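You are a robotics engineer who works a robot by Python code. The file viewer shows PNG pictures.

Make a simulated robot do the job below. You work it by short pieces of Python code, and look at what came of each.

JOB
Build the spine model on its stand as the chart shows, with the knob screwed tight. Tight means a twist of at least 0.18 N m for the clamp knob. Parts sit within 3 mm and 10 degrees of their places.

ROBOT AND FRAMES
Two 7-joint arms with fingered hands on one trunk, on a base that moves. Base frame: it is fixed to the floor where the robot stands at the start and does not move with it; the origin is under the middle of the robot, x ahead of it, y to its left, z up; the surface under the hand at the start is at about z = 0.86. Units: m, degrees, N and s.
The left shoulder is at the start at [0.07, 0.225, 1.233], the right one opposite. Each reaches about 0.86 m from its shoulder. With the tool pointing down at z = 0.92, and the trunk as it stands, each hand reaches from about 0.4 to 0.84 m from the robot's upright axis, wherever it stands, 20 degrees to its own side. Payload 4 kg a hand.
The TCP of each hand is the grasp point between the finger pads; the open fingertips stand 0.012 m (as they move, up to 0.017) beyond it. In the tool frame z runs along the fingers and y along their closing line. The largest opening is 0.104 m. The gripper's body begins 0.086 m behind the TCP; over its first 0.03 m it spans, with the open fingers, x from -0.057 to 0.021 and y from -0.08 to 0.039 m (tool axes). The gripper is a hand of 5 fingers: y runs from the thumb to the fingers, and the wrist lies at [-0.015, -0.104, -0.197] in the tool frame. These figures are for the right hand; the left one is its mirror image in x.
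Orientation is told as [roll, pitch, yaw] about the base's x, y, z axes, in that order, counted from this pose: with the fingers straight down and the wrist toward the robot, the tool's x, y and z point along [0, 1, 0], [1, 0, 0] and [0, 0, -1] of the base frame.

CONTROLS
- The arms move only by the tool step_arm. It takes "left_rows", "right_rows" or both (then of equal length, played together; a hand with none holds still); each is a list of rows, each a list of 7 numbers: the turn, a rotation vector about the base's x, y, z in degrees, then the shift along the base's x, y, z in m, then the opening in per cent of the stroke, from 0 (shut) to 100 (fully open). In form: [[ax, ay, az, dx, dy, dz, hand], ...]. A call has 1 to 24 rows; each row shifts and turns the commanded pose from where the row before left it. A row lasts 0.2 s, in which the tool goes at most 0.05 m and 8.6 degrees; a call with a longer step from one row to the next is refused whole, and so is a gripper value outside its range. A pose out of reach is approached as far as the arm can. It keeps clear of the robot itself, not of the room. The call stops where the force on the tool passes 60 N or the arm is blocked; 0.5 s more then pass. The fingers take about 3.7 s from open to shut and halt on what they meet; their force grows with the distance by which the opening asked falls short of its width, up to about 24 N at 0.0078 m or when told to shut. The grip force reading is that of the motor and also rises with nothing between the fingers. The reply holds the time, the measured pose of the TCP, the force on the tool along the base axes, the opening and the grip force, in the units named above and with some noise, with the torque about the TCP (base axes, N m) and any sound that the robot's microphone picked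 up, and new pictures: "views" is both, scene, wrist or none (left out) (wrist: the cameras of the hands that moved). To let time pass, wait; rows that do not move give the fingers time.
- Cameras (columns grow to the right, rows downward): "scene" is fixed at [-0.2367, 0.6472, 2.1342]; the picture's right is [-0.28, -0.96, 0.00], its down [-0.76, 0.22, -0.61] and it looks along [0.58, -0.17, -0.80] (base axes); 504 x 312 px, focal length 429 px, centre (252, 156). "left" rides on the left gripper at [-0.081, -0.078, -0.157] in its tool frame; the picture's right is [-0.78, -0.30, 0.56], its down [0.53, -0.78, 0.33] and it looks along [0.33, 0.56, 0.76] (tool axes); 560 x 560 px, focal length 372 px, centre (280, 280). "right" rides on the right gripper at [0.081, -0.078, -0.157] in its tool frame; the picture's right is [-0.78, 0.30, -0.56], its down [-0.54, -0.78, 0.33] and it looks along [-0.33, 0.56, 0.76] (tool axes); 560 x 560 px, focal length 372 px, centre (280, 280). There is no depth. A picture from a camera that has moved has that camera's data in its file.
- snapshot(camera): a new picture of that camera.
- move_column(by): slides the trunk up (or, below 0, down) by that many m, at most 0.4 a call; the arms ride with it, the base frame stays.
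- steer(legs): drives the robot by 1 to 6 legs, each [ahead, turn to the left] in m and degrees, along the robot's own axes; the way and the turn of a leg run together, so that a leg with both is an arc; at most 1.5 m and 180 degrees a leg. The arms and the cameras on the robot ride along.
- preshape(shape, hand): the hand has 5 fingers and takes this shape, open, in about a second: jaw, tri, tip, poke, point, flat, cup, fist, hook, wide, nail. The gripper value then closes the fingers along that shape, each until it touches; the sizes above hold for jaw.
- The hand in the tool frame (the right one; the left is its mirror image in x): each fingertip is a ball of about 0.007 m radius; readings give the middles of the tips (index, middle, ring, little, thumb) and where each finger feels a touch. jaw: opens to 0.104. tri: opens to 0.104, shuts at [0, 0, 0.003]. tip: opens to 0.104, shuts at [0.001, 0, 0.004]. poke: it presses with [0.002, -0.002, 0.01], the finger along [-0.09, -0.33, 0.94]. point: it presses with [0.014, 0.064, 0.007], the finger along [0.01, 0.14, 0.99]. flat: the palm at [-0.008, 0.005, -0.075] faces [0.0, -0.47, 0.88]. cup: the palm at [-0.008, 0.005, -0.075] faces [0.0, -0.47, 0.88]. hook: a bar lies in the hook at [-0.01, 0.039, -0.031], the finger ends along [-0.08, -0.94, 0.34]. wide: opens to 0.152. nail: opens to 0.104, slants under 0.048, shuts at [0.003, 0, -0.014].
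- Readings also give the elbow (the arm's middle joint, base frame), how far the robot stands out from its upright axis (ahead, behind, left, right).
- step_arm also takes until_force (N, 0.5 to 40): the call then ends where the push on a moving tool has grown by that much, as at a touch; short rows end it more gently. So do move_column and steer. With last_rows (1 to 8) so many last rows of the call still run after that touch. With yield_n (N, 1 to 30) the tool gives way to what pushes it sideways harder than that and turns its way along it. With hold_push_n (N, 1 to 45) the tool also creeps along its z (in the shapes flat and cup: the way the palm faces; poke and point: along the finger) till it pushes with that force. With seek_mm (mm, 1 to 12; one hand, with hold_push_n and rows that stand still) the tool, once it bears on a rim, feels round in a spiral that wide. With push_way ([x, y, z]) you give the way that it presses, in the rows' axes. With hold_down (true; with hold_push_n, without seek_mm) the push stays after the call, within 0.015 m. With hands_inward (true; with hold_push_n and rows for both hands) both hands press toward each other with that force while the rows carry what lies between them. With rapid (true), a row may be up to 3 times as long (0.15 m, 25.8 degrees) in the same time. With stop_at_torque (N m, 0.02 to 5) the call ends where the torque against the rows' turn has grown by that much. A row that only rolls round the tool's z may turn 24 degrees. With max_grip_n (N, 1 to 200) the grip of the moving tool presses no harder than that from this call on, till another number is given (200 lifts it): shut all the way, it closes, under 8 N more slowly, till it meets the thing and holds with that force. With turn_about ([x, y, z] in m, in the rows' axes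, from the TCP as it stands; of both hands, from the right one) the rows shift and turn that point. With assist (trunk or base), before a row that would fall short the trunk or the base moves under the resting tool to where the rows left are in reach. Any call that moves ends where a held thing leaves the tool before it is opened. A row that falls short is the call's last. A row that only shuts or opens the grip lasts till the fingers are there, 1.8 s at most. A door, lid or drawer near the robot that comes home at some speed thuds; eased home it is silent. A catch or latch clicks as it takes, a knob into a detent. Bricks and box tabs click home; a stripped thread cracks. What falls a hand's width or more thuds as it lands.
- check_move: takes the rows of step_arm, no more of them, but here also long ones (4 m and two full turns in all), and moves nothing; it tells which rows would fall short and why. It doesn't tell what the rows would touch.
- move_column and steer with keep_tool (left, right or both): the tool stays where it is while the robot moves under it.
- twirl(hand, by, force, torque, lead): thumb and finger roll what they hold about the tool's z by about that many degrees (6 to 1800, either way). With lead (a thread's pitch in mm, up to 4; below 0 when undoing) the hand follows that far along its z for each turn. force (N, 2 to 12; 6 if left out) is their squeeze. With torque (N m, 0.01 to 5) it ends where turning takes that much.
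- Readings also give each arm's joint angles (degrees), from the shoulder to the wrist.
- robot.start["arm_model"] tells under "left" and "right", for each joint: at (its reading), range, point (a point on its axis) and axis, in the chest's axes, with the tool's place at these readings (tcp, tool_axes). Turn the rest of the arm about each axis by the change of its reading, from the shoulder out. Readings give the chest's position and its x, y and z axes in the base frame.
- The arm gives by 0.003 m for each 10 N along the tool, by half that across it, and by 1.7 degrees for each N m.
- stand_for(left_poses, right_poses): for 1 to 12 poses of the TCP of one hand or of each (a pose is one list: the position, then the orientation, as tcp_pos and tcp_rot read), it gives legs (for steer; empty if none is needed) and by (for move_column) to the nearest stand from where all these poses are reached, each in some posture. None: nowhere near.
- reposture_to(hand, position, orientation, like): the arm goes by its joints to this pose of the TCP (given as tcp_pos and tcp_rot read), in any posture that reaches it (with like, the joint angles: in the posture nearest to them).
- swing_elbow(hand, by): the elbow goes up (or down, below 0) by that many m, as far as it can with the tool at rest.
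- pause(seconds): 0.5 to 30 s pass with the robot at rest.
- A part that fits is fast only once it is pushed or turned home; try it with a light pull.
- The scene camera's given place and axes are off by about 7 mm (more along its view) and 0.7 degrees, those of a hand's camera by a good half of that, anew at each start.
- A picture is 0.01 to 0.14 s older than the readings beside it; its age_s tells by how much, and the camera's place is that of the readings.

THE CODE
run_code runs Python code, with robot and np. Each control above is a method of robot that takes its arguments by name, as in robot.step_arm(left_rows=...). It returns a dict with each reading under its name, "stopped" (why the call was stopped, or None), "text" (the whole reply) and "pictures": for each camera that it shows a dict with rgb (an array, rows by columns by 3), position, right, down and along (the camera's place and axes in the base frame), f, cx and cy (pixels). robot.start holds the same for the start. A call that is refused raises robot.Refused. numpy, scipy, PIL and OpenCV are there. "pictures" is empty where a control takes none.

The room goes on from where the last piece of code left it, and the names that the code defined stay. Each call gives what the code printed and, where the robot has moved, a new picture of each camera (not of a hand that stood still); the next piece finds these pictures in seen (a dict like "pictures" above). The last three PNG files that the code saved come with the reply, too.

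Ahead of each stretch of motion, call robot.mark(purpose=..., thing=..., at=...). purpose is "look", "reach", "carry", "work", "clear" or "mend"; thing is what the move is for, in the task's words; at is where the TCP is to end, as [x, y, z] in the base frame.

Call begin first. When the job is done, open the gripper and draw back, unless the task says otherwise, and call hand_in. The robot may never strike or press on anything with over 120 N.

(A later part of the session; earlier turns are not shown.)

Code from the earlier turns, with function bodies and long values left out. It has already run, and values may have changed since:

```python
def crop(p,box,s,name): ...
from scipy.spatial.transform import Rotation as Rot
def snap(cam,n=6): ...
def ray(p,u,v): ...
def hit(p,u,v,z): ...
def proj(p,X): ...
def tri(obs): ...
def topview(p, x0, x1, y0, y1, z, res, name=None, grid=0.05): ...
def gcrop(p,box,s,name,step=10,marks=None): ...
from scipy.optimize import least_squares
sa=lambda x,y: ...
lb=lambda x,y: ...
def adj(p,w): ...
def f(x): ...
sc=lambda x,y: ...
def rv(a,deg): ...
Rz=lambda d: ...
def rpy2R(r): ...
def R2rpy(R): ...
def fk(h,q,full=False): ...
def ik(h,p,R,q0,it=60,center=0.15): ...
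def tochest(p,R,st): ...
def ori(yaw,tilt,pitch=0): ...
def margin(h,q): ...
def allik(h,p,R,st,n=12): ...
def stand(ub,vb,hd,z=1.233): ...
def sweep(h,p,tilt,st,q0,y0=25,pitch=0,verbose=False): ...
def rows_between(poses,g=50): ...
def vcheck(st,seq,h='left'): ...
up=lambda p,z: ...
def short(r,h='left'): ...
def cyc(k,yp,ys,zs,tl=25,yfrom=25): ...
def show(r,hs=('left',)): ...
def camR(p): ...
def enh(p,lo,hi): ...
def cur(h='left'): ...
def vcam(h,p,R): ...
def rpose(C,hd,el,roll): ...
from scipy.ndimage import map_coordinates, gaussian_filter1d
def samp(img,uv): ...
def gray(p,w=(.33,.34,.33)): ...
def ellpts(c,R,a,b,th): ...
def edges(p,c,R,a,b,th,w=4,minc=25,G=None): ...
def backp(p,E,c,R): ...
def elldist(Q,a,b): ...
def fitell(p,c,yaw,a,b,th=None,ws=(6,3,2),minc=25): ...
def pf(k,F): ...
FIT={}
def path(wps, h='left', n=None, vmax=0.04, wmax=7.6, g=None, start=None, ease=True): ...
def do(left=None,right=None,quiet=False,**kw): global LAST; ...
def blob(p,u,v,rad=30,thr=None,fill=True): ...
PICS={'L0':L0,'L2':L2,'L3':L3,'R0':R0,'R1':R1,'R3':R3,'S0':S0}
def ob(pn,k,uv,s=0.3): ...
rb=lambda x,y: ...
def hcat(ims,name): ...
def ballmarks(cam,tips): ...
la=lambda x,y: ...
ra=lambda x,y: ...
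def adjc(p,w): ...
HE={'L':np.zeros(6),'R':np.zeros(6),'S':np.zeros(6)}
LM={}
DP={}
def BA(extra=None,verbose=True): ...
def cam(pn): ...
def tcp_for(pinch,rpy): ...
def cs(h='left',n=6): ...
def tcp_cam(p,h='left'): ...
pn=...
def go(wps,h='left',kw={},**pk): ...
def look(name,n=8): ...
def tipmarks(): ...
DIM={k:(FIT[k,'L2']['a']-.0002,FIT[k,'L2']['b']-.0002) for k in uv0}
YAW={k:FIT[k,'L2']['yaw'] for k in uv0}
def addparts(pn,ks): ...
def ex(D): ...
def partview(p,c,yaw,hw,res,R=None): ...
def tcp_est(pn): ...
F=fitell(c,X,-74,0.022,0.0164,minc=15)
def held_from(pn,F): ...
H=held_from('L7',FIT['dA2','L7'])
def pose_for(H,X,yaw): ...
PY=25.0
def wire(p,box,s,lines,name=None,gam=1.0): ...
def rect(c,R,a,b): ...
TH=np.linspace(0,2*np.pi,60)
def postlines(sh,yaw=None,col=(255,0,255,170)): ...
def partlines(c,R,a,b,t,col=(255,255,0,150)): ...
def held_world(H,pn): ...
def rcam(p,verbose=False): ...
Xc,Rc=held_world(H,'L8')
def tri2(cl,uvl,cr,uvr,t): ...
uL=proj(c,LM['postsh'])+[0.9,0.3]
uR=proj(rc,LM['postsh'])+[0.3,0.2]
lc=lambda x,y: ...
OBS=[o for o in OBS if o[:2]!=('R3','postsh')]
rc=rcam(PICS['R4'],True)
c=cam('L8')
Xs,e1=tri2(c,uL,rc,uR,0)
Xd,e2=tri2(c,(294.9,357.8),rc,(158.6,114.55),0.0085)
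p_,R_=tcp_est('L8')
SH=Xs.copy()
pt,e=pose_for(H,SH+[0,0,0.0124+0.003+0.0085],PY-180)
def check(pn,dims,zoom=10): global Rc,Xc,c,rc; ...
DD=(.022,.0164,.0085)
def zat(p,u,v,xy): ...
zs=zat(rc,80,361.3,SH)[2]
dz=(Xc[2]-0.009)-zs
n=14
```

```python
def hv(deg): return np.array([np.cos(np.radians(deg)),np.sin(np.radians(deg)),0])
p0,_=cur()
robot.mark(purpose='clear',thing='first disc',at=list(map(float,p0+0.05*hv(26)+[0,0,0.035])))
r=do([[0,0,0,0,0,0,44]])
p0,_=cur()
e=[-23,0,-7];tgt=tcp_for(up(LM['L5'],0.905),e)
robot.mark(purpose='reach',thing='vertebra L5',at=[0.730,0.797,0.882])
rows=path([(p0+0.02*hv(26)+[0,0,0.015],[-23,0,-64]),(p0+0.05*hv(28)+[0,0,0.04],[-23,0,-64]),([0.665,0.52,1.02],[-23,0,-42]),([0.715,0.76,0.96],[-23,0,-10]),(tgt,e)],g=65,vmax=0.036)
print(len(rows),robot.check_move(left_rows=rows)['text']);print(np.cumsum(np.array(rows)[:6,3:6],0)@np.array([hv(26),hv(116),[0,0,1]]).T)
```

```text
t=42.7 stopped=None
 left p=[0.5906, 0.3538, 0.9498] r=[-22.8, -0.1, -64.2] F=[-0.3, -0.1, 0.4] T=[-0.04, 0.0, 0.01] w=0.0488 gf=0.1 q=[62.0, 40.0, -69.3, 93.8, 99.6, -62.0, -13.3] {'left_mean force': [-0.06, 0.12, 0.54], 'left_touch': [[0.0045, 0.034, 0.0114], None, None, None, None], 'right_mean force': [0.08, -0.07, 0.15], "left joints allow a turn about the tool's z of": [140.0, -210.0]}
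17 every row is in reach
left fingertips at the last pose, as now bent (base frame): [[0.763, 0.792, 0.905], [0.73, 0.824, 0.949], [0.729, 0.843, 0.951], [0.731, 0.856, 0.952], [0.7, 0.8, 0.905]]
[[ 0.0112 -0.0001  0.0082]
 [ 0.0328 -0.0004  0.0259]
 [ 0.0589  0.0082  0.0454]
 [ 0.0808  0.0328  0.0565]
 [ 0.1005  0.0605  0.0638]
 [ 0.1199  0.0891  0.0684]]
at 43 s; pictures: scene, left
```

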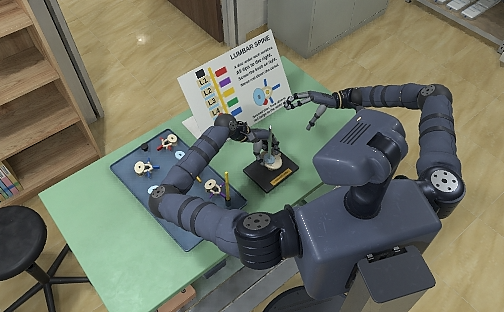

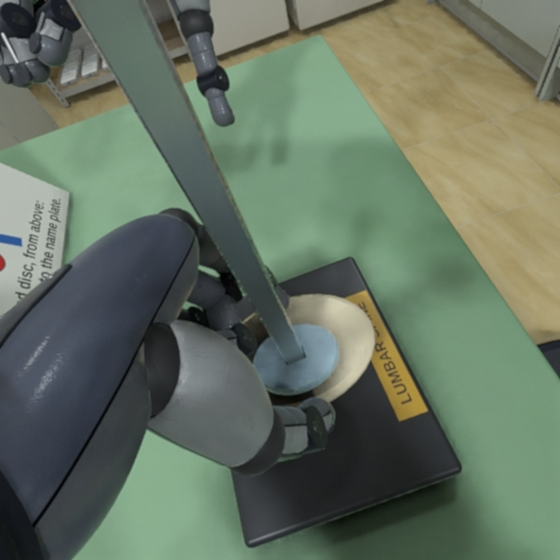

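```python
r=do(rows)
NP=[20]
def npn(): NP[0]+=1;return 'L%d'%NP[0]
DIM['L5']=(.026,.0182);DIM['L3']=(.0235,.0172);DIM['L2']=(.0224,.0166);DIM['L1']=(.0214,.016);DIM['L4']=(.0248,.0177)
for k in('dB','dC','dD','dR'):DIM[k]=(.0219,.0164)
BIAS=[]
def fuse(pn):
    # blend the picture's pose with the TCP reading
    p_,R_=tcp_cam(PICS[pn]);pr,Rr_=cur();BIAS.append(p_-pr)
    d=0.55*(pr+np.array([-0.0005,0.0007,0.0007])-p_);DP[pn]=np.r_[camR(PICS[pn]).T@d,0,0,0]
    return cam(pn)
def see(k,z=None,c0=None,yaw=None,th=None,minc=15):
    global c,F,pn
    pn=npn();look(pn);c=fuse(pn)
    z=(0.8898 if k[0]=='L' else 0.8737) if z is None else z
    F=fitell(c,up(LM[k] if c0 is None else c0,z),YAW[k] if yaw is None else yaw,*DIM[k],minc=minc,th=th,ws=(7,4,2));pf(k,F);FIT[k,pn]=F
    gcrop(c,(220,245,440,465),4,'a.png',0,np.vstack([F['E'],tipmarks(),F['uv']]))
see('L5')
```

```text
t=46.6 stopped=None
 left p=[0.7318, 0.7971, 0.9089] r=[-23.3, 0.1, -7.0] F=[0.0, 0.0, 0.1] T=[0.01, -0.01, 0.0] w=0.0687 gf=0.2 q=[58.5, 53.8, -53.5, 36.5, 111.1, -60.9, -33.7] {"left joints allow a turn about the tool's z of": [10.0, -110.0]}
L21 camTCP [0.7324 0.7969 0.9088] [-23.31  -0.02  -6.97] d [ 0.6 -0.2 -0.1]
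L5 [0.7307 0.795  0.8898] yaw -9.5 a 26.46 b 18.31 res 0.099 n 90 [304.38 365.25]
at 47 s; pictures: scene, left, a.png
```

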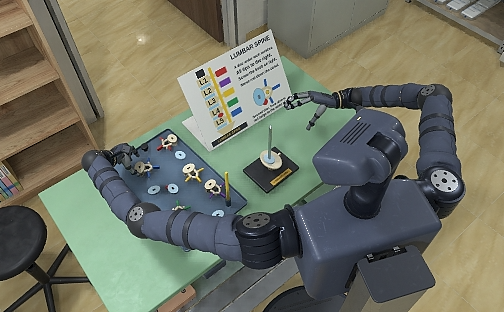

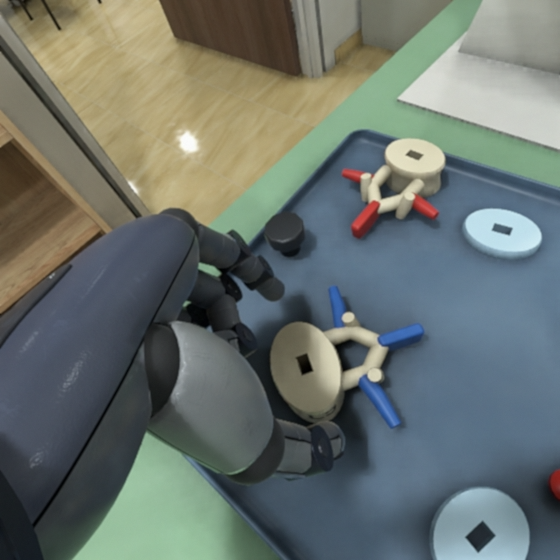

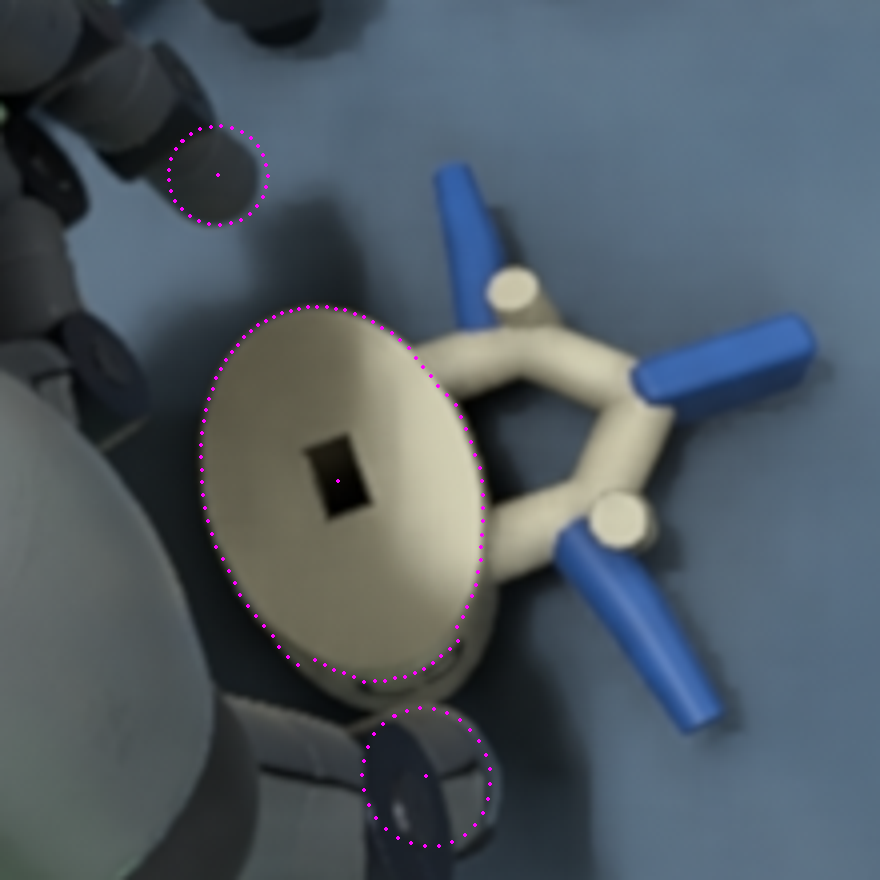

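```python
def fitslot(p,c,R,ws=(0.0028,0.0012,0.0008)):
    G=gray(p);c=np.array(c,float);R=R.copy()
    for w in ws:
        s=np.linspace(-w,w,61);res={}
        for ax,sg in((0,1),(0,-1),(1,1),(1,-1)):
            h=(.0053,.0033)[ax];tt=np.linspace(-1,1,7)*(.002,.004)[ax]
            X=c+sg*(h+s)[None,:,None]*R[:,ax]+tt[:,None,None]*R[:,1-ax]
            g=gaussian_filter1d(samp(G,proj(p,X)),0.00015/(s[1]-s[0]),axis=1,order=1,mode='nearest');g=np.clip(g-0.5*g.max(1)[:,None],0,None)
            res[ax,sg]=(tt,sg*(h+(g*s).sum(1)/(g.sum(1)+1e-9)))
        m={k:np.median(v[1]) for k,v in res.items()}
        c=c+R[:,0]*(m[0,1]+m[0,-1])/2+R[:,1]*(m[1,1]+m[1,-1])/2
    sl=np.degrees(np.mean([np.polyfit(*res[1,sg],1)[0] for sg in(1,-1)]))
    return c,sl,((m[0,1]-m[0,-1])*1000,(m[1,1]-m[1,-1])*1000)
za=lambda x,y:(220+x/4,245+y/4)
def heading(c,A,B,z):
    d=hit(c,*B,z)-hit(c,*A,z);return np.degrees(np.arctan2(d[1],d[0])),np.linalg.norm(d)
Xs_,sl,sz=fitslot(c,F['c'],Rz(-8));print(Xs_,sl,sz)
print(heading(c,za(617,520),za(513,289),0.888),heading(c,za(703,722),za(452,167),0.882))
def grab(X,yaw,zp,tilt=23,force=12,n=4):
    p_,R_=tcp_est(pn);e=[-tilt,0,yaw];tgt=tcp_for(up(X,zp),e)
    rows=path([(tgt,e)],start=(p_,R2rpy(R_)),n=n)
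    r=do(rows+[[0,0,0,0,0,0,0]]*2,max_grip_n=force);return r
y=(heading(c,za(617,520),za(513,289),0.888)[0]+heading(c,za(703,722),za(452,167),0.882)[0])/2
assert abs(y+8)<3
print(proj(c,hit(c,*za(545,425),0.882)),(hit(c,*za(545,425),0.882)-Xs_)@Rz(y))
r=grab(Xs_,y,0.879)
LM['L5']=Xs_;YAW['L5']=y
see('L5');Xs_,sl,sz=fitslot(c,F['c'],Rz(y));print(Xs_,sl,sz)
```

```text
[0.7312 0.7946 0.8898] -0.3739027988631487 (np.float64(10.368266639084625), np.float64(6.215543724260182))
(np.float64(-8.044641098885142), np.float64(0.03538000113512698)) (np.float64(-7.8425751215080535), np.float64(0.08586067143730965))
[356.25 351.25] [-0.0004 -0.0292 -0.0078]
t=49.5 stopped=None
 left p=[0.7313, 0.7953, 0.8812] r=[-22.7, 0.0, -7.9] F=[-0.5, -1.7, -0.9] T=[-0.03, -0.01, 0.01] w=0.0461 gf=11.2 q=[57.4, 50.5, -52.4, 31.2, 111.4, -60.6, -38.8] {'left_mean force': [-0.03, -0.11, -0.16], 'left_touch': [[0.0014, 0.0251, 0.0053], None, None, None, [-0.0008, -0.0281, 0.0028]], 'right_mean force': [-0.27, -0.03, -0.24], "left joints allow a turn about the tool's z of": [0.0, -100.0]}
L22 camTCP [0.7316 0.7954 0.8809] [-22.79  -0.04  -7.96] d [ 0.3  0.1 -0.3]
L5 [0.7302 0.7959 0.8898] yaw -6.3 a 25.75 b 18.17 res 0.063 n 89 [290.77 348.76]
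[0.7303 0.7959 0.8898] 0.7905414547278283 (np.float64(10.422115214196701), np.float64(6.36919123921753))
at 50 s; pictures: scene, left, a.png
```

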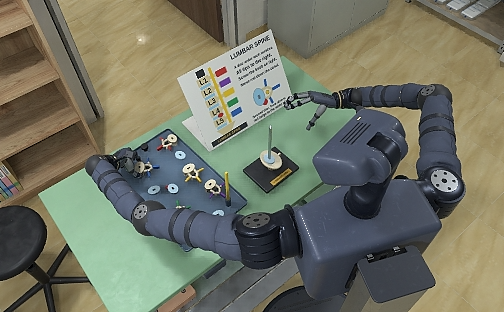

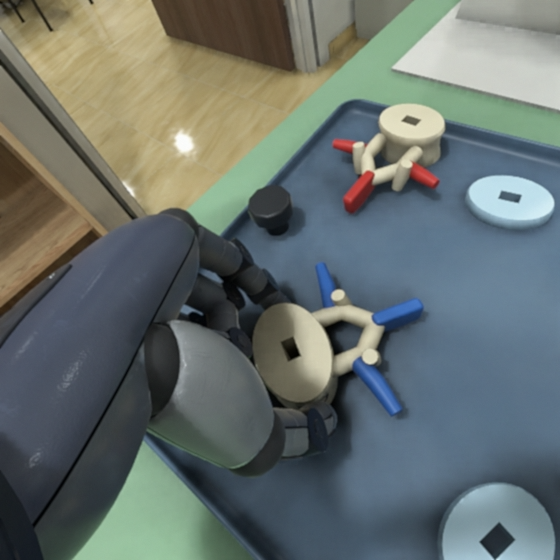

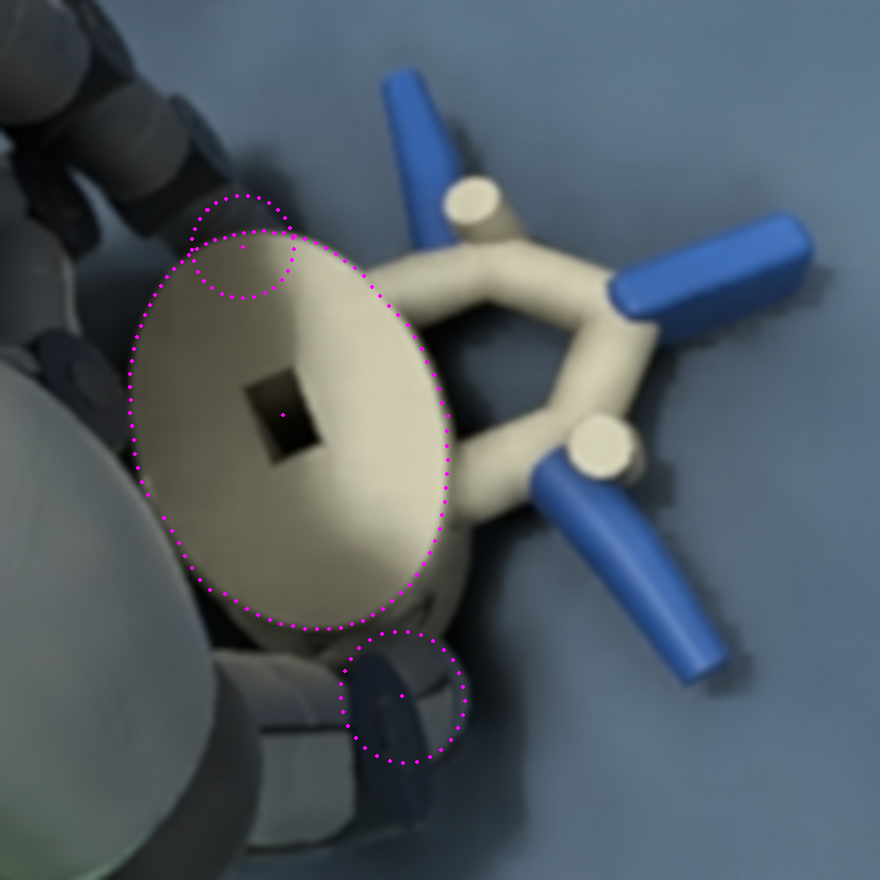

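```python
def hold(Xs_,kA,kB,tA,tB):
    global H
    h1=heading(c,za(*kA),za(*kB),0.888);h2=heading(c,za(*tA),za(*tB),0.882);print(h1,h2)
    H=held_from(pn,dict(c=Xs_,yaw=(h1[0]+2*h2[0])/3));print(H['c'])
hold(Xs_,(602,446),(472,201),(706,670),(401,72))
TV=0.025
pt,e=pose_for(H,SH+0.028*hv(72)+[0,0,0.0124+0.008+TV],PY);print(pt,e,proj(adjc(vcam('left',pt,rpy2R(e)),HE['L']),SH))
p0,_=cur()
robot.mark(purpose='carry',thing='vertebra L5',at=[0.591,0.355,0.964])
r=go([(p0+[-0.002,-0.003,0.035],[-23,0,-8]),([0.665,0.60,1.09],[-23,0,8]),([0.62,0.44,1.153],[-23,0,e[2]-2]),(pt,e)],vmax=0.035)
def check(dims,zoom=8,lbox=(245,255,435,450)):
    global c,rc,Xc,Rc,pn
    pn=npn();look(pn);c=fuse(pn);PICS['R'+pn]=snap('right',8);rc=rcam(PICS['R'+pn],True)
    Xc,Rc=held_world(H,pn);print('part-post',((Xc-SH)*1000).round(2),'yaw',np.degrees(np.arctan2(Rc[1,0],Rc[0,0])).round(2))
    draw(dims,zoom,lbox)
def draw(dims,zoom=8,lbox=(245,255,435,450)):
    global RB
    ln=postlines(SH)+partlines(Xc,Rc,*dims)+[([LM[k] for k in('nFL','nFR','nNR','nNL','nFL')],(255,0,255,170))]
    wire(c,lbox,6,ln,'a.png');u,v=proj(rc,Xc-[0,0,dims[2]]).astype(int);RB=(u-55,v-55,u+45,v+45);print('rbox',RB)
    hcat([wire(rc,RB,zoom,ln,None,0.7),wire(rc,RB,zoom,[],None,0.7)],'b.png')
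check((*DIM['L5'],TV))
```

```text
(np.float64(-5.70425680865408), np.float64(0.03529349640985484)) (np.float64(-6.436174222157586), np.float64(0.08638874689365289))
[-0.0032 -0.0009 -0.0077]
[0.6007 0.3823 1.1457] [-22.7942  -0.0414  23.2305] [352.3064 393.6329]
t=53.8 stopped=None
 left p=[0.5985, 0.3833, 1.1453] r=[-22.9, 0.0, 23.2] F=[-0.1, 0.7, -0.2] T=[0.02, -0.04, 0.0] w=0.0461 gf=12.1 q=[85.5, 40.7, -66.9, 127.2, 56.8, -99.3, 108.4] {'left_touch': [[-0.0002, 0.0253, 0.0039], None, None, None, [-0.0004, -0.027, 0.0034]], "left joints allow a turn about the tool's z of": [260.0, -70.0]}
L23 camTCP [0.5987 0.3831 1.1457] [-22.99  -0.1   23.25] d [ 0.2 -0.2  0.4]
rcam [-0.21  0.31 -0.01] 0.07
part-post [ 6.26 27.94 45.6 ] yaw 25.02
rbox (np.int64(81), np.int64(56), np.int64(181), np.int64(156))
at 54 s; pictures: scene, left, a.png, b.png
```

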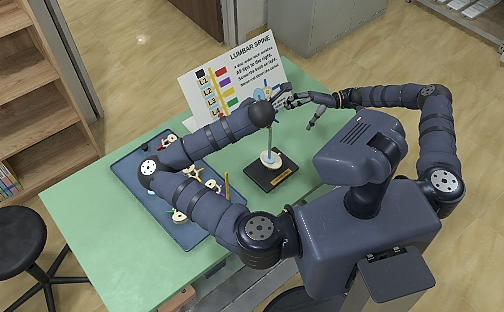

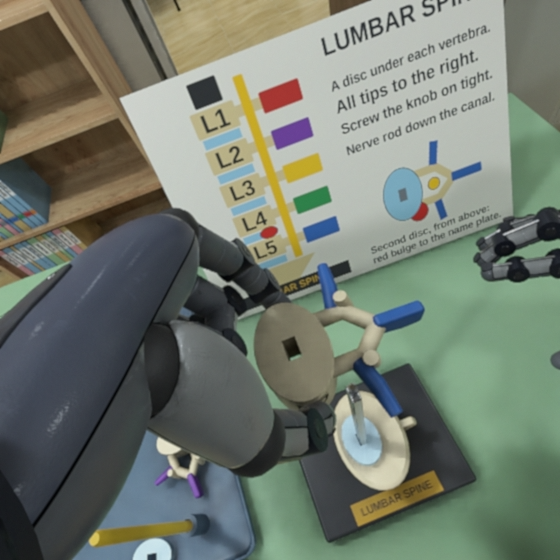

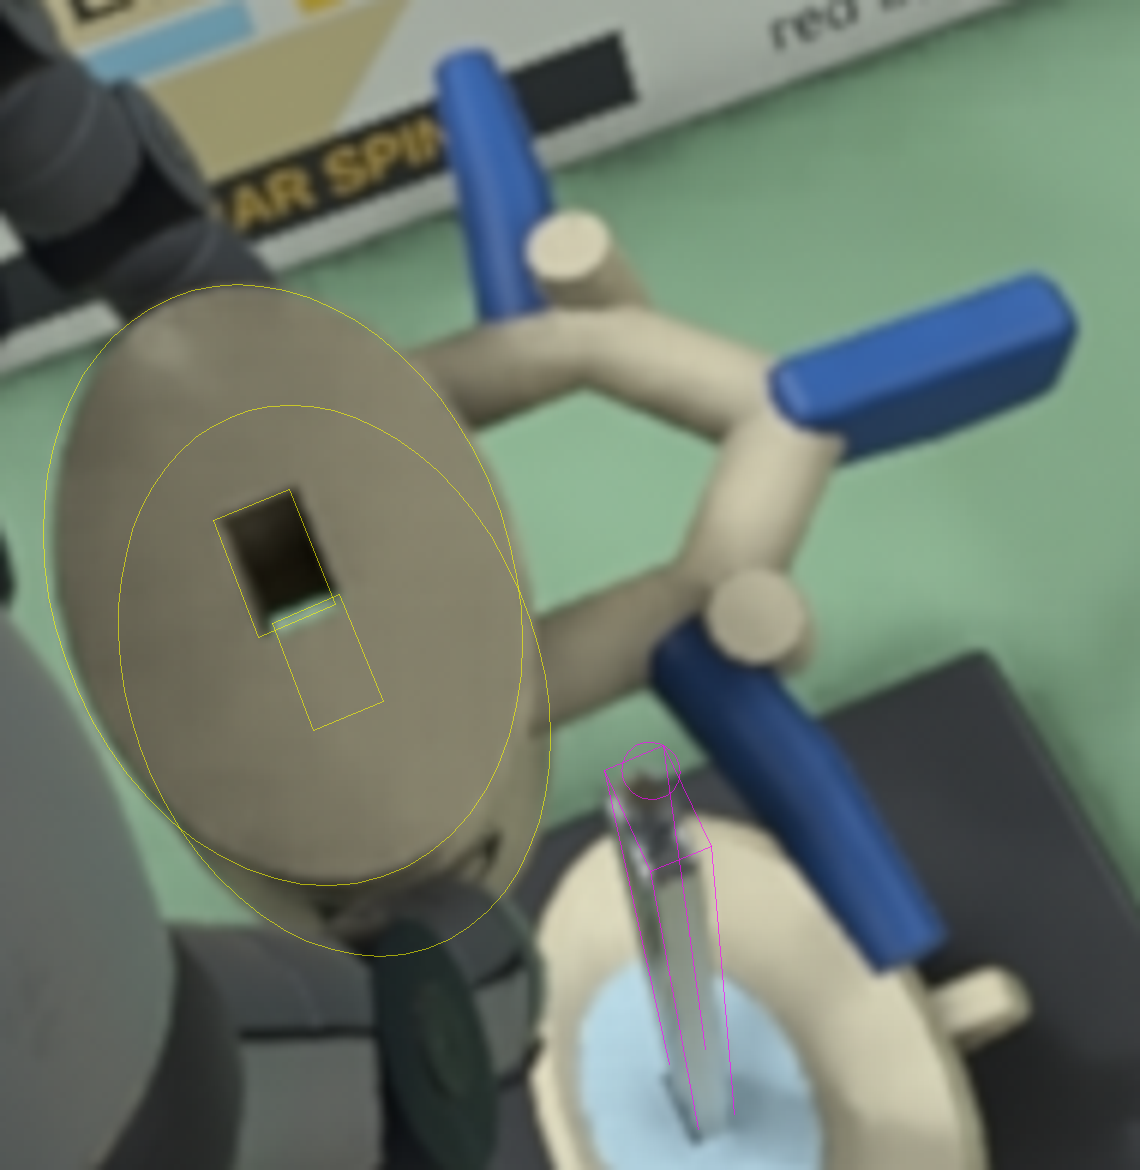

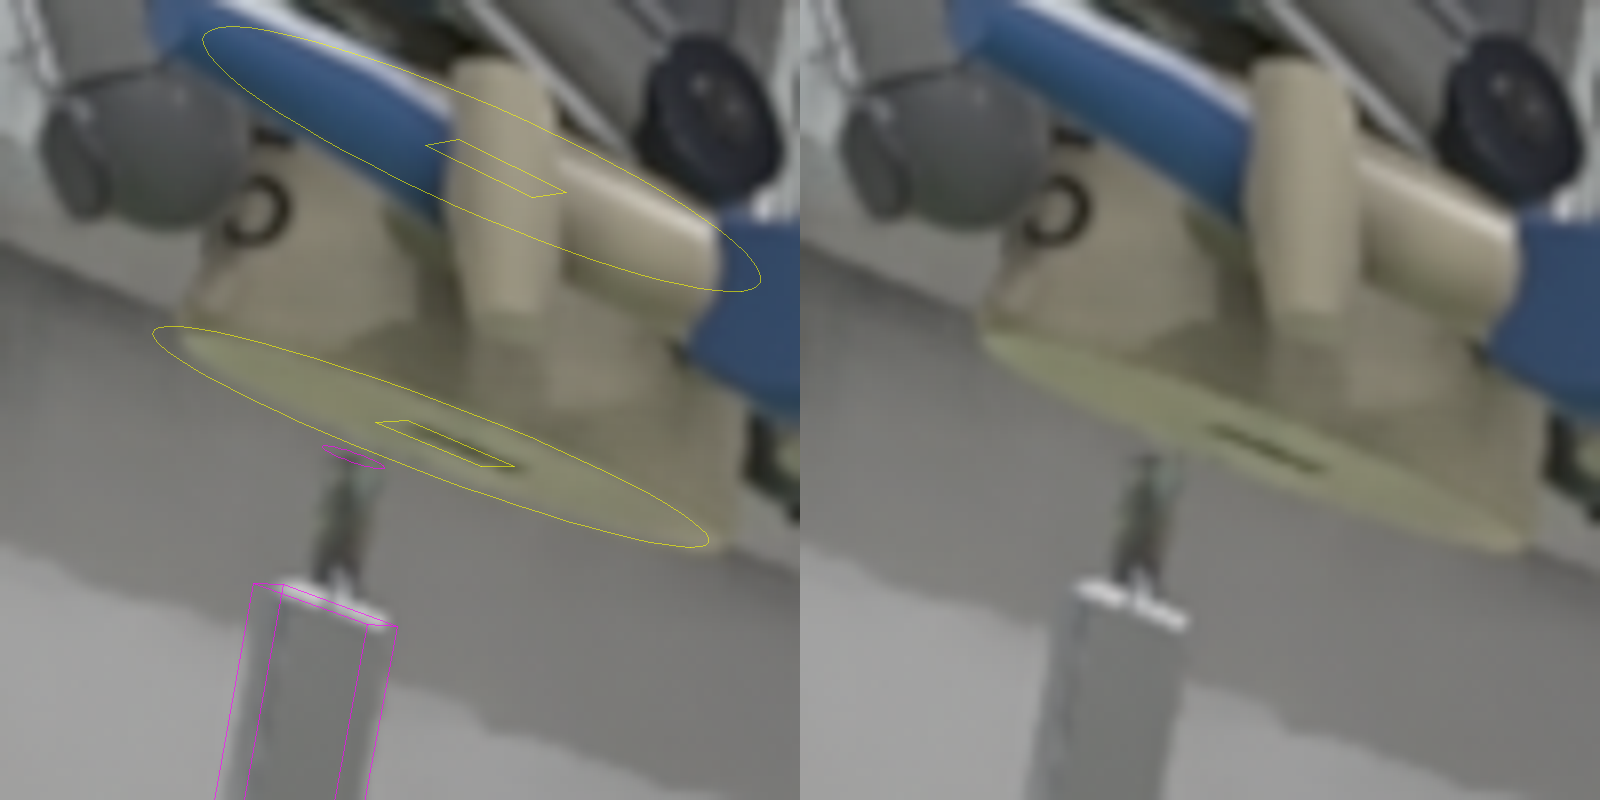

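```python
def plate_corners(c):
    a=c['rgb'].astype(float);G=a[...,0]
    ks=['nFL','nFR','nNR','nNL'];uv=proj(c,np.array([LM[k] for k in ks]))
    for w in(4,2):
        cen=uv.mean(0);Ls=[]
        for i in range(4):
            A,B=uv[i],uv[(i+1)%4];t=(B-A)/np.linalg.norm(B-A);n=np.array([t[1],-t[0]]);n*=np.sign(n@(A-cen))
            f_=np.linspace(0.2,0.8,9) if i%2 else np.linspace(0.04,0.96,30);s=np.arange(-w,w+.01,0.1);P_=A+np.outer(f_,B-A)
            g=-gaussian_filter1d(samp(G,P_[:,None]+s[None,:,None]*n),4,axis=1,order=1,mode='nearest');o_=s[g.argmax(1)]
            x=least_squares(lambda x:x[0]+x[1]*f_-o_,[np.median(o_),0],loss='cauchy',f_scale=0.2).x
            Ls.append(np.cross(np.r_[A+n*x[0],1],np.r_[B+n*(x[0]+x[1]),1]))
        uv=np.array([(lambda h:h[:2]/h[2])(np.cross(Ls[i-1],Ls[i])) for i in range(4)])
    return dict(zip(ks,uv))
def chartobs(c,ks=('cRed','cPur','cYel','cGrn','cBlu','cBlk','dotR','dotY','dotG')):
    return {k:blob(c,*proj(c,LM[k]),thr=28 if k=='dotG' else 42 if 'Y' in k else 60)[0] for k in ks}
O={**plate_corners(c),**chartobs(c)}
for k,uv in O.items(): print(k,(uv-proj(c,LM[k])).round(2));ob(pn,k,uv,0.2 if k[0]=='n' else 0.35)
BA(ex,False);print(DP[pn]*1000,LM['postsh'],SH)
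c=cam(pn);rc=rcam(PICS['R'+pn]);SH=LM['postsh'].copy()
# sag about the pinch line
def sag(pn0,pts,pinch):
    c0=cam(pn0);p_,R_=tcp_est(pn0);T=np.array([R_.T@(hit(c0,*a,z)-p_) for a,z,b in pts]);B=np.array([b for a,z,b in pts])
    tc=adjc(vcam('left',np.zeros(3),np.eye(3)),HE['L'])
    mv=lambda x,T:(T-pinch)@Rot.from_rotvec(x[:3]).as_matrix().T+pinch+x[3:]
    o=least_squares(lambda x:np.r_[(proj(tc,mv(x,T))-B).ravel()/0.25,x/[0.008,0.1,0.008,0.00015,0.0002,0.00015]],np.zeros(6),x_scale=1e-3)
    print('sag',np.degrees(o.x[:3]).round(2),(o.x[3:]*1e3).round(2),'res',(o.fun[:-6]*.25).round(1))
    return (lambda T:mv(o.x,T)),Rot.from_rotvec(o.x[:3]).as_matrix()
zb=lambda x,y:(245+x/6,255+y/6)
c0=cam('L22');X0_,_,_=fitslot(c0,Xs_,Rz(-6.2));H0=held_from('L22',dict(c=X0_,yaw=-6.2))
Xc,Rc=held_world(H0,pn);X1,_,sz=fitslot(c,Xc,Rc);print(sz,proj(c0,X0_),proj(c,X1))
mv,Q=sag('L22',[(za(602,446),.888,zb(757,617)),(za(472,201),.888,zb(568,246)),(za(706,670),.882,zb(910,955)),(za(401,72),.882,zb(463,53)),(za(797,232),.882,zb(1050,300)),(proj(c0,X0_),.8898,zb(280,561))],np.array([-0.0003,-0.001,0.0036]))
H=dict(c=mv(H0['c']),R=Q@H0['R']);Xc,Rc=held_world(H,pn)
draw((*DIM['L5'],TV))
u,v=proj(c,SH).astype(int);bx=(u-15,v-15,u+20,v+30);hcat([wire(c,bx,18,postlines(SH)),wire(c,bx,18,[])],'c.png')
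```

```text
nFL [-0.4   2.05]
nFR [-0.92  2.09]
nNR [-0.8   1.62]
nNL [-0.73  1.47]
cRed [-0.54 -0.15]
cPur [-0.46  0.  ]
cYel [-0.38  0.12]
cGrn [-0.33  0.23]
cBlu [-0.2   0.36]
cBlk [-1.17  0.04]
dotR [-0.87  0.59]
dotY [-0.19  0.17]
dotG [-0.36  0.24]
cost 33.170802542067065 149
L [-5.2 -2.7  6.  -6.1  0.3 -0.9] [0.5 0.6 0.9 1.3 1.5 1.3]
R [-0.3 -0.7  7.1  0.2  2.1  3.7] [1.  0.9 1.  1.7 1.6 1.4]
S [-3.3  4.1  0.8 -6.4 -5.7  9.9] [5.  5.2 3.1 3.6 3.5 2.4]
[ 0.1241 -0.4609  0.5947 -0.0937  0.0602 -0.3743] [0.591  0.3553 1.1085] [0.5912 0.3554 1.1086]
(np.float64(9.70380643642904), np.float64(6.415456436371059)) [290.5655 348.7335] [291.3978 347.3699]
sag [0.23 1.12 0.54] [-0.17 -0.12  0.11] res [ 0.2 -0.2 -0.2  0.1 -0.1 -0.2 -0.3 -0.1  0.3  0.3 -0.2  0.1]
rbox (np.int64(83), np.int64(57), np.int64(183), np.int64(157))
at 54 s; pictures: a.png, b.png, c.png
```

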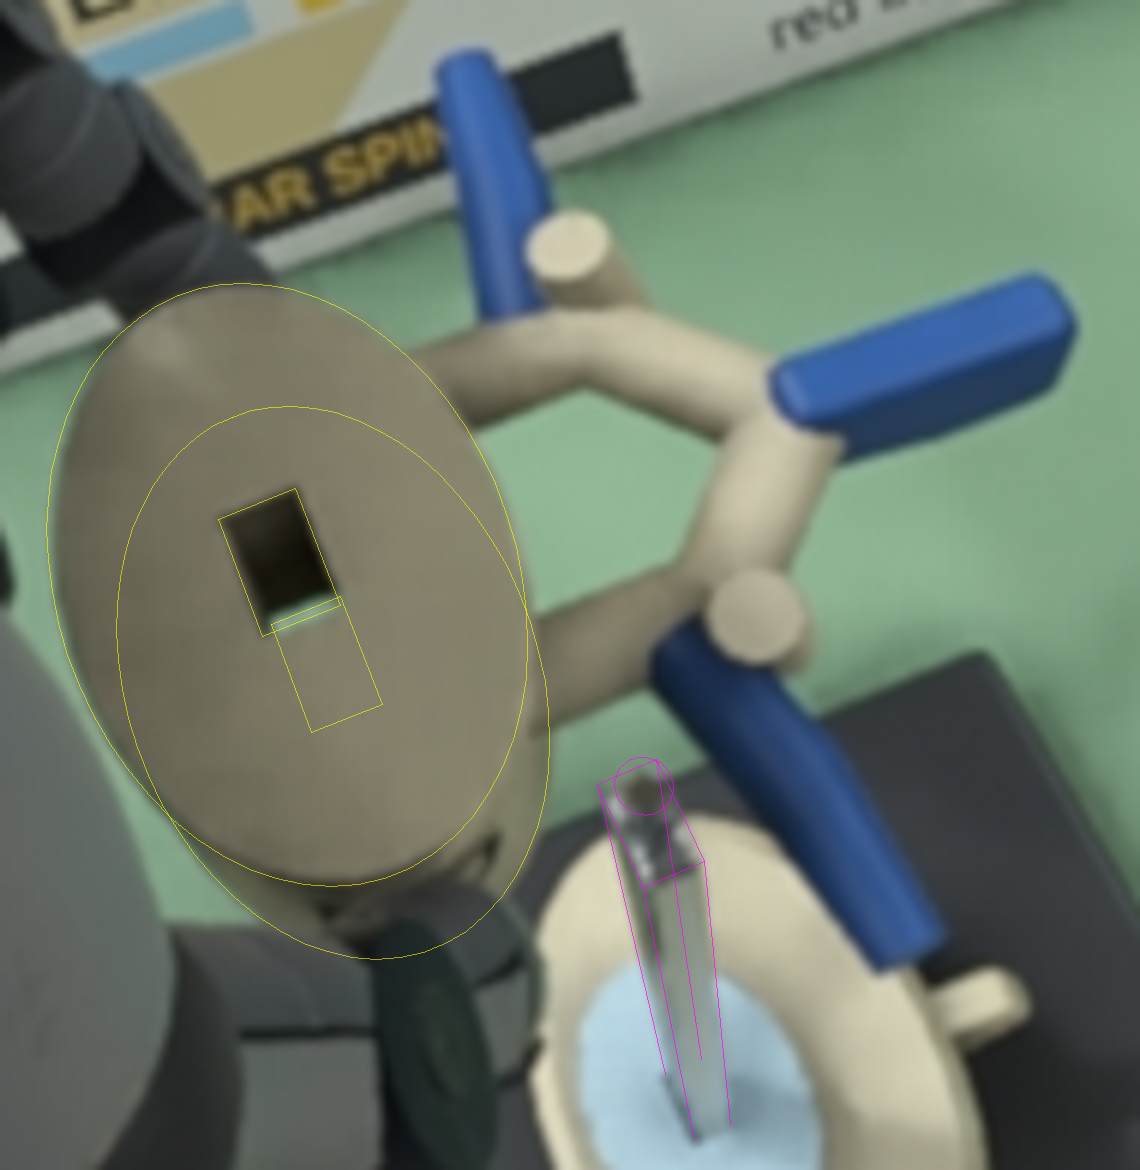

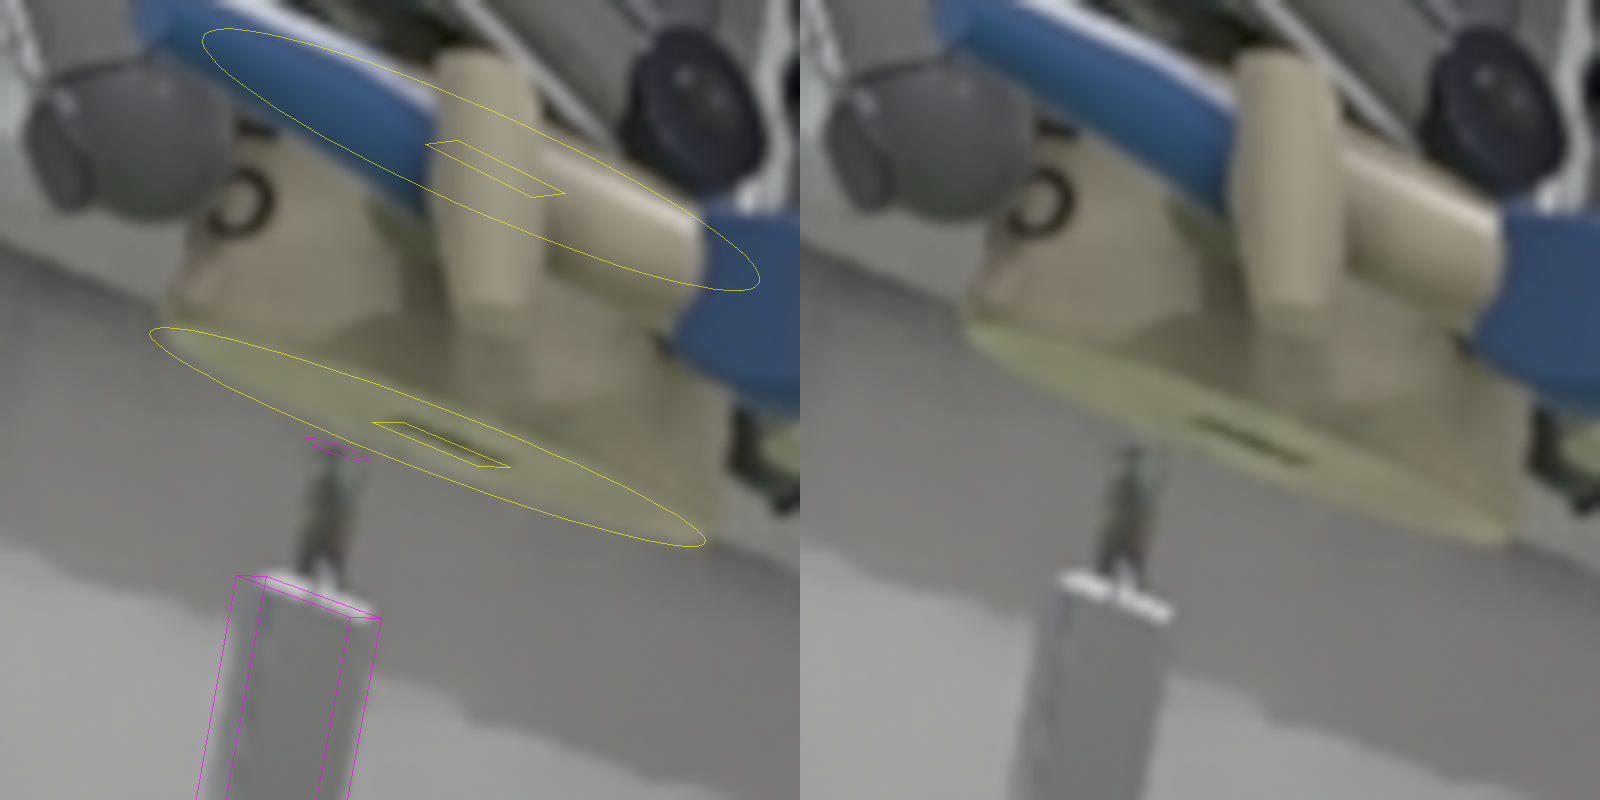

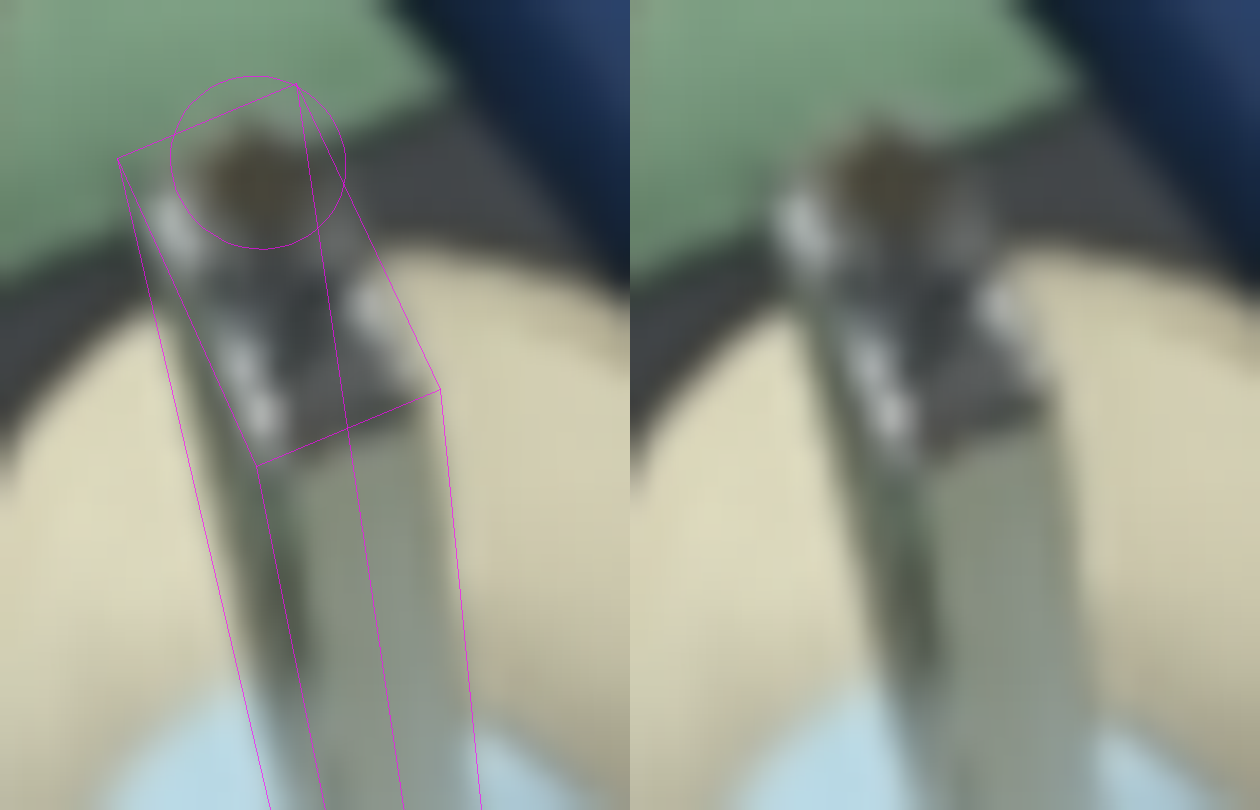

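```python
TV=0.0245;TD=0.0085
def postlines(sh,yaw=None,col=(255,0,255,170)):
    R=Rz(PY if yaw is None else yaw);sh=np.array(sh);t=rect(sh,R,.0045,.0025)
    return [(t,col)]+[([q,up(q,0.945)],col) for q in t[:4]]+[(ellpts(sh+[0,0,.012],R,.0024,.0024,TH),col)]
def thread_on(yaw,T,corr=(0,0,0),n=4):
    p_,R_=tcp_est(pn);pt,e=pose_for(H,SH+[0,0,0.0124+0.004+T]-np.array(corr),yaw);print((pt-p_)*1000,e)
    e0=R2rpy(R_)
    do(path([(pt,e)],start=(p_,e0),n=n))
    return do([[0,0,0,0,0,-0.002,0]]*11+[[0,0,0,0,0,-0.004,0]]*int(np.ceil(T/0.004)),until_force=2)
r=thread_on(PY,TV,0.0005*hv(25))
check((*DIM['L5'],TV))
```

```text
[ -8.1421 -27.243   -4.2892] [-23.9171  -0.0401  23.8309]
t=55.4 stopped=None
 left p=[0.5928, 0.3558, 1.1409] r=[-23.6, 0.0, 23.6] F=[-0.3, 0.0, -1.2] T=[0.01, -0.02, -0.03] w=0.0461 gf=11.7 q=[85.4, 35.8, -68.1, 127.4, 54.7, -101.8, 112.9] {'left_touch': [[0.0004, 0.0251, 0.0042], None, None, None, [-0.0003, -0.0266, 0.0027]], "left joints allow a turn about the tool's z of": [270.0, -60.0]}
t=59.3 stopped=None
 left p=[0.5922, 0.3557, 1.0914] r=[-23.6, 0.0, 23.6] F=[-1.3, -0.4, -0.1] T=[0.02, 0.03, 0.0] w=0.0461 gf=12.0 q=[79.5, 37.0, -72.1, 129.2, 47.1, -98.5, 114.3] {'left_touch': [[0.0009, 0.0243, 0.0035], None, None, None, [-0.0002, -0.028, 0.0032]], "left joints allow a turn about the tool's z of": [80.0, -60.0]}
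L24 camTCP [0.5931 0.3559 1.0916] [-23.73  -0.17  23.57] d [0.9 0.2 0.2]
rcam [-0.14  0.4  -0.02] 0.05
part-post [ 0.6   0.11 -8.3 ] yaw 24.74
rbox (np.int64(58), np.int64(124), np.int64(158), np.int64(224))
at 59 s; pictures: scene, left, a.png, b.png
```

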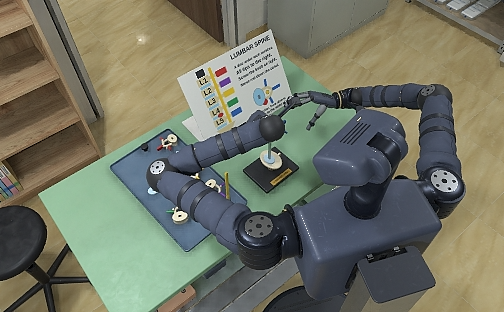

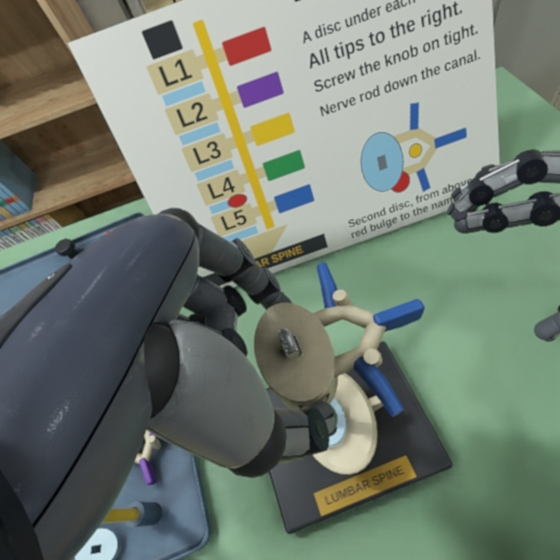

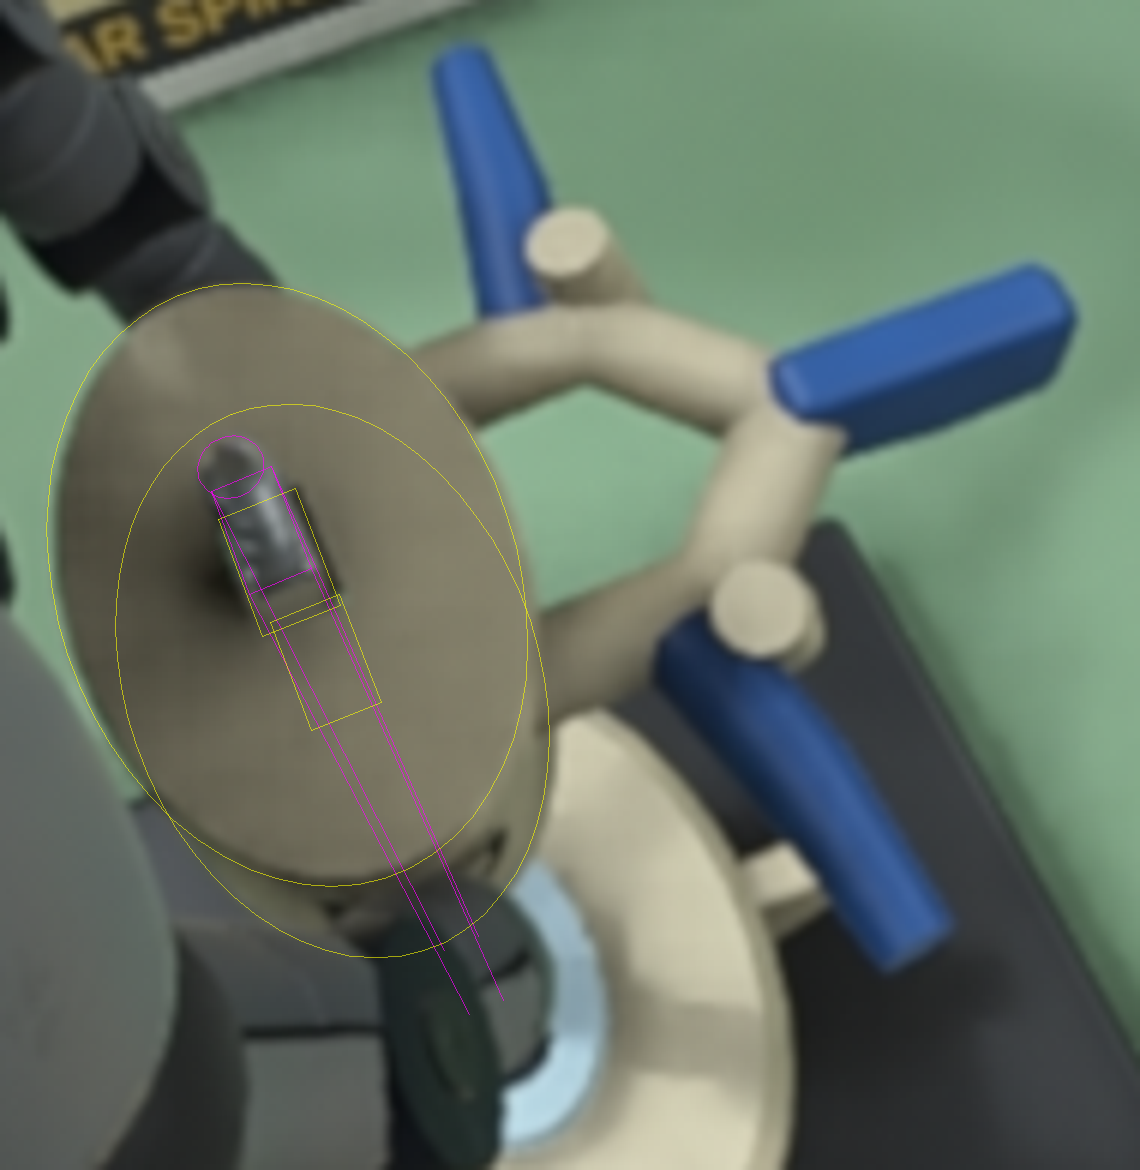

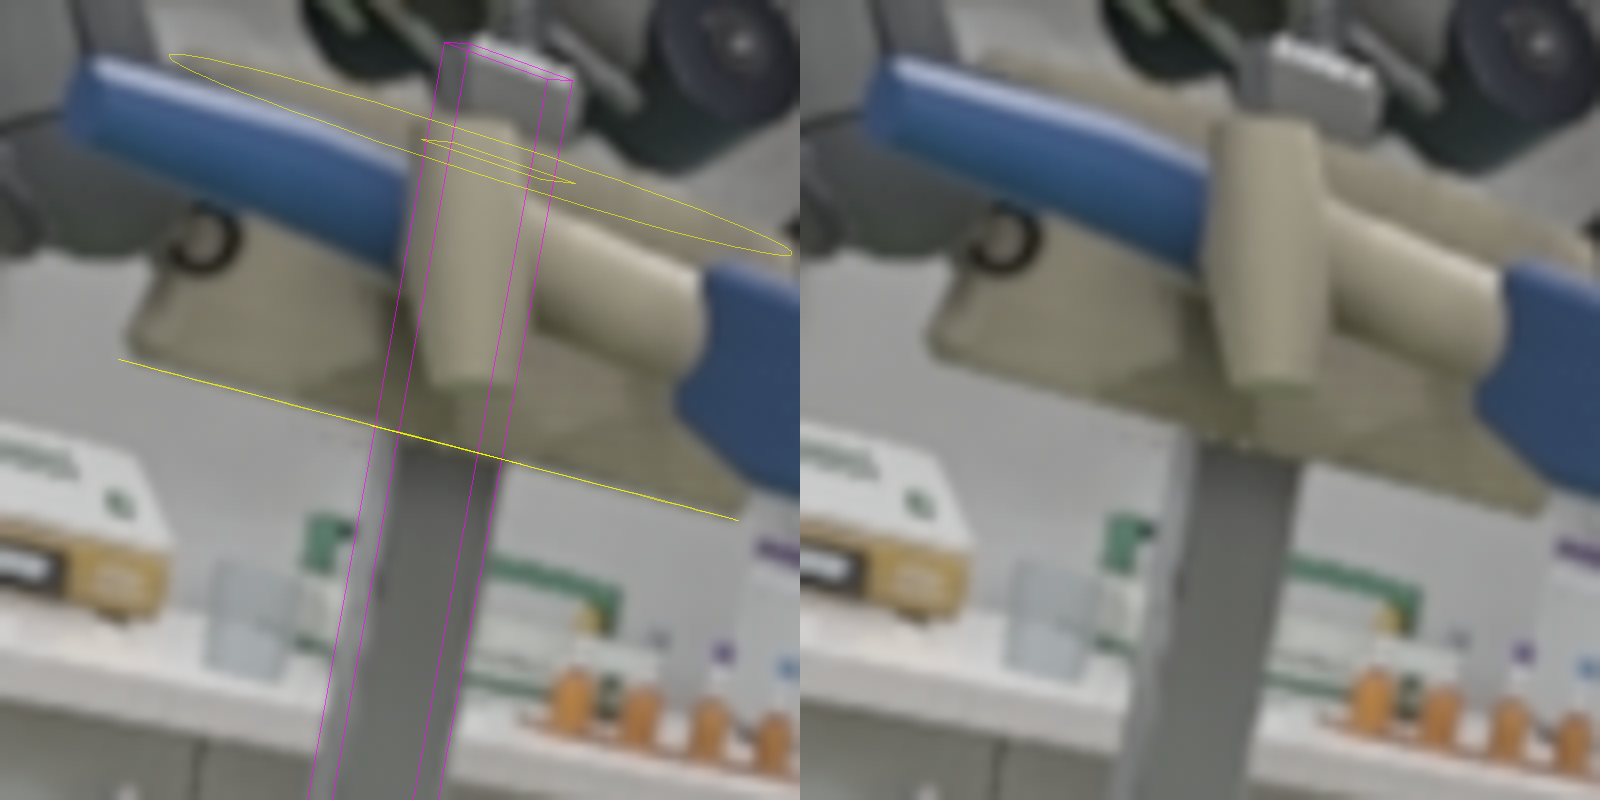

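```python
def slide(ztop,T,dxy=(0,0),f=2.5):
    dz=(Xc[2]-T)-ztop;n=max(2,int(np.ceil((dz-0.003)/0.01)));print('dz',dz)
    rows=[[0,0,0,dxy[0],dxy[1],-(dz-0.003)/n,0]]+[[0,0,0,0,0,-(dz-0.003)/n,0]]*(n-1)+[[0,0,0,0,0,-0.001,0]]*8
    return do(rows,until_force=f)
r=slide(0.9473,TV,(-0.0003,-0.0004))
check((*DIM['L5'],TV));print(Xc)
```

```text
dz 0.12841438178660458
t=65.8 stopped=stopped in row 18 (left hand): the force on the tool changed by as much as was asked; the commanded pose now lies on the row's line, as far along as the tool got
 left p=[0.5922, 0.3551, 0.9636] r=[-23.6, 0.0, 23.6] F=[0.5, 1.4, 0.8] T=[0.01, -0.02, -0.02] w=0.0459 gf=11.8 q=[65.9, 38.6, -84.0, 126.5, 26.9, -87.6, 118.2] {'left_touch': [[-0.0001, 0.0245, 0.0046], None, None, None, [0.0008, -0.0269, 0.0039]], "left joints allow a turn about the tool's z of": [360.0, -70.0], 'stopped in row 18 (left hand)': "the force on the tool changed by as much as was asked; the commanded pose now lies on the row's line, as far along as the tool got"}
L25 camTCP [0.5907 0.3561 0.9639] [-23.7   -0.11  23.78] d [-1.5  1.   0.3]
rcam [-0.29  0.29  0.02] 0.04
part-post [  -0.45   -0.1  -136.05] yaw 24.94
rbox (np.int64(25), np.int64(294), np.int64(125), np.int64(394))
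[0.5905 0.3552 0.9725]
at 66 s; pictures: scene, left, a.png, b.png
```

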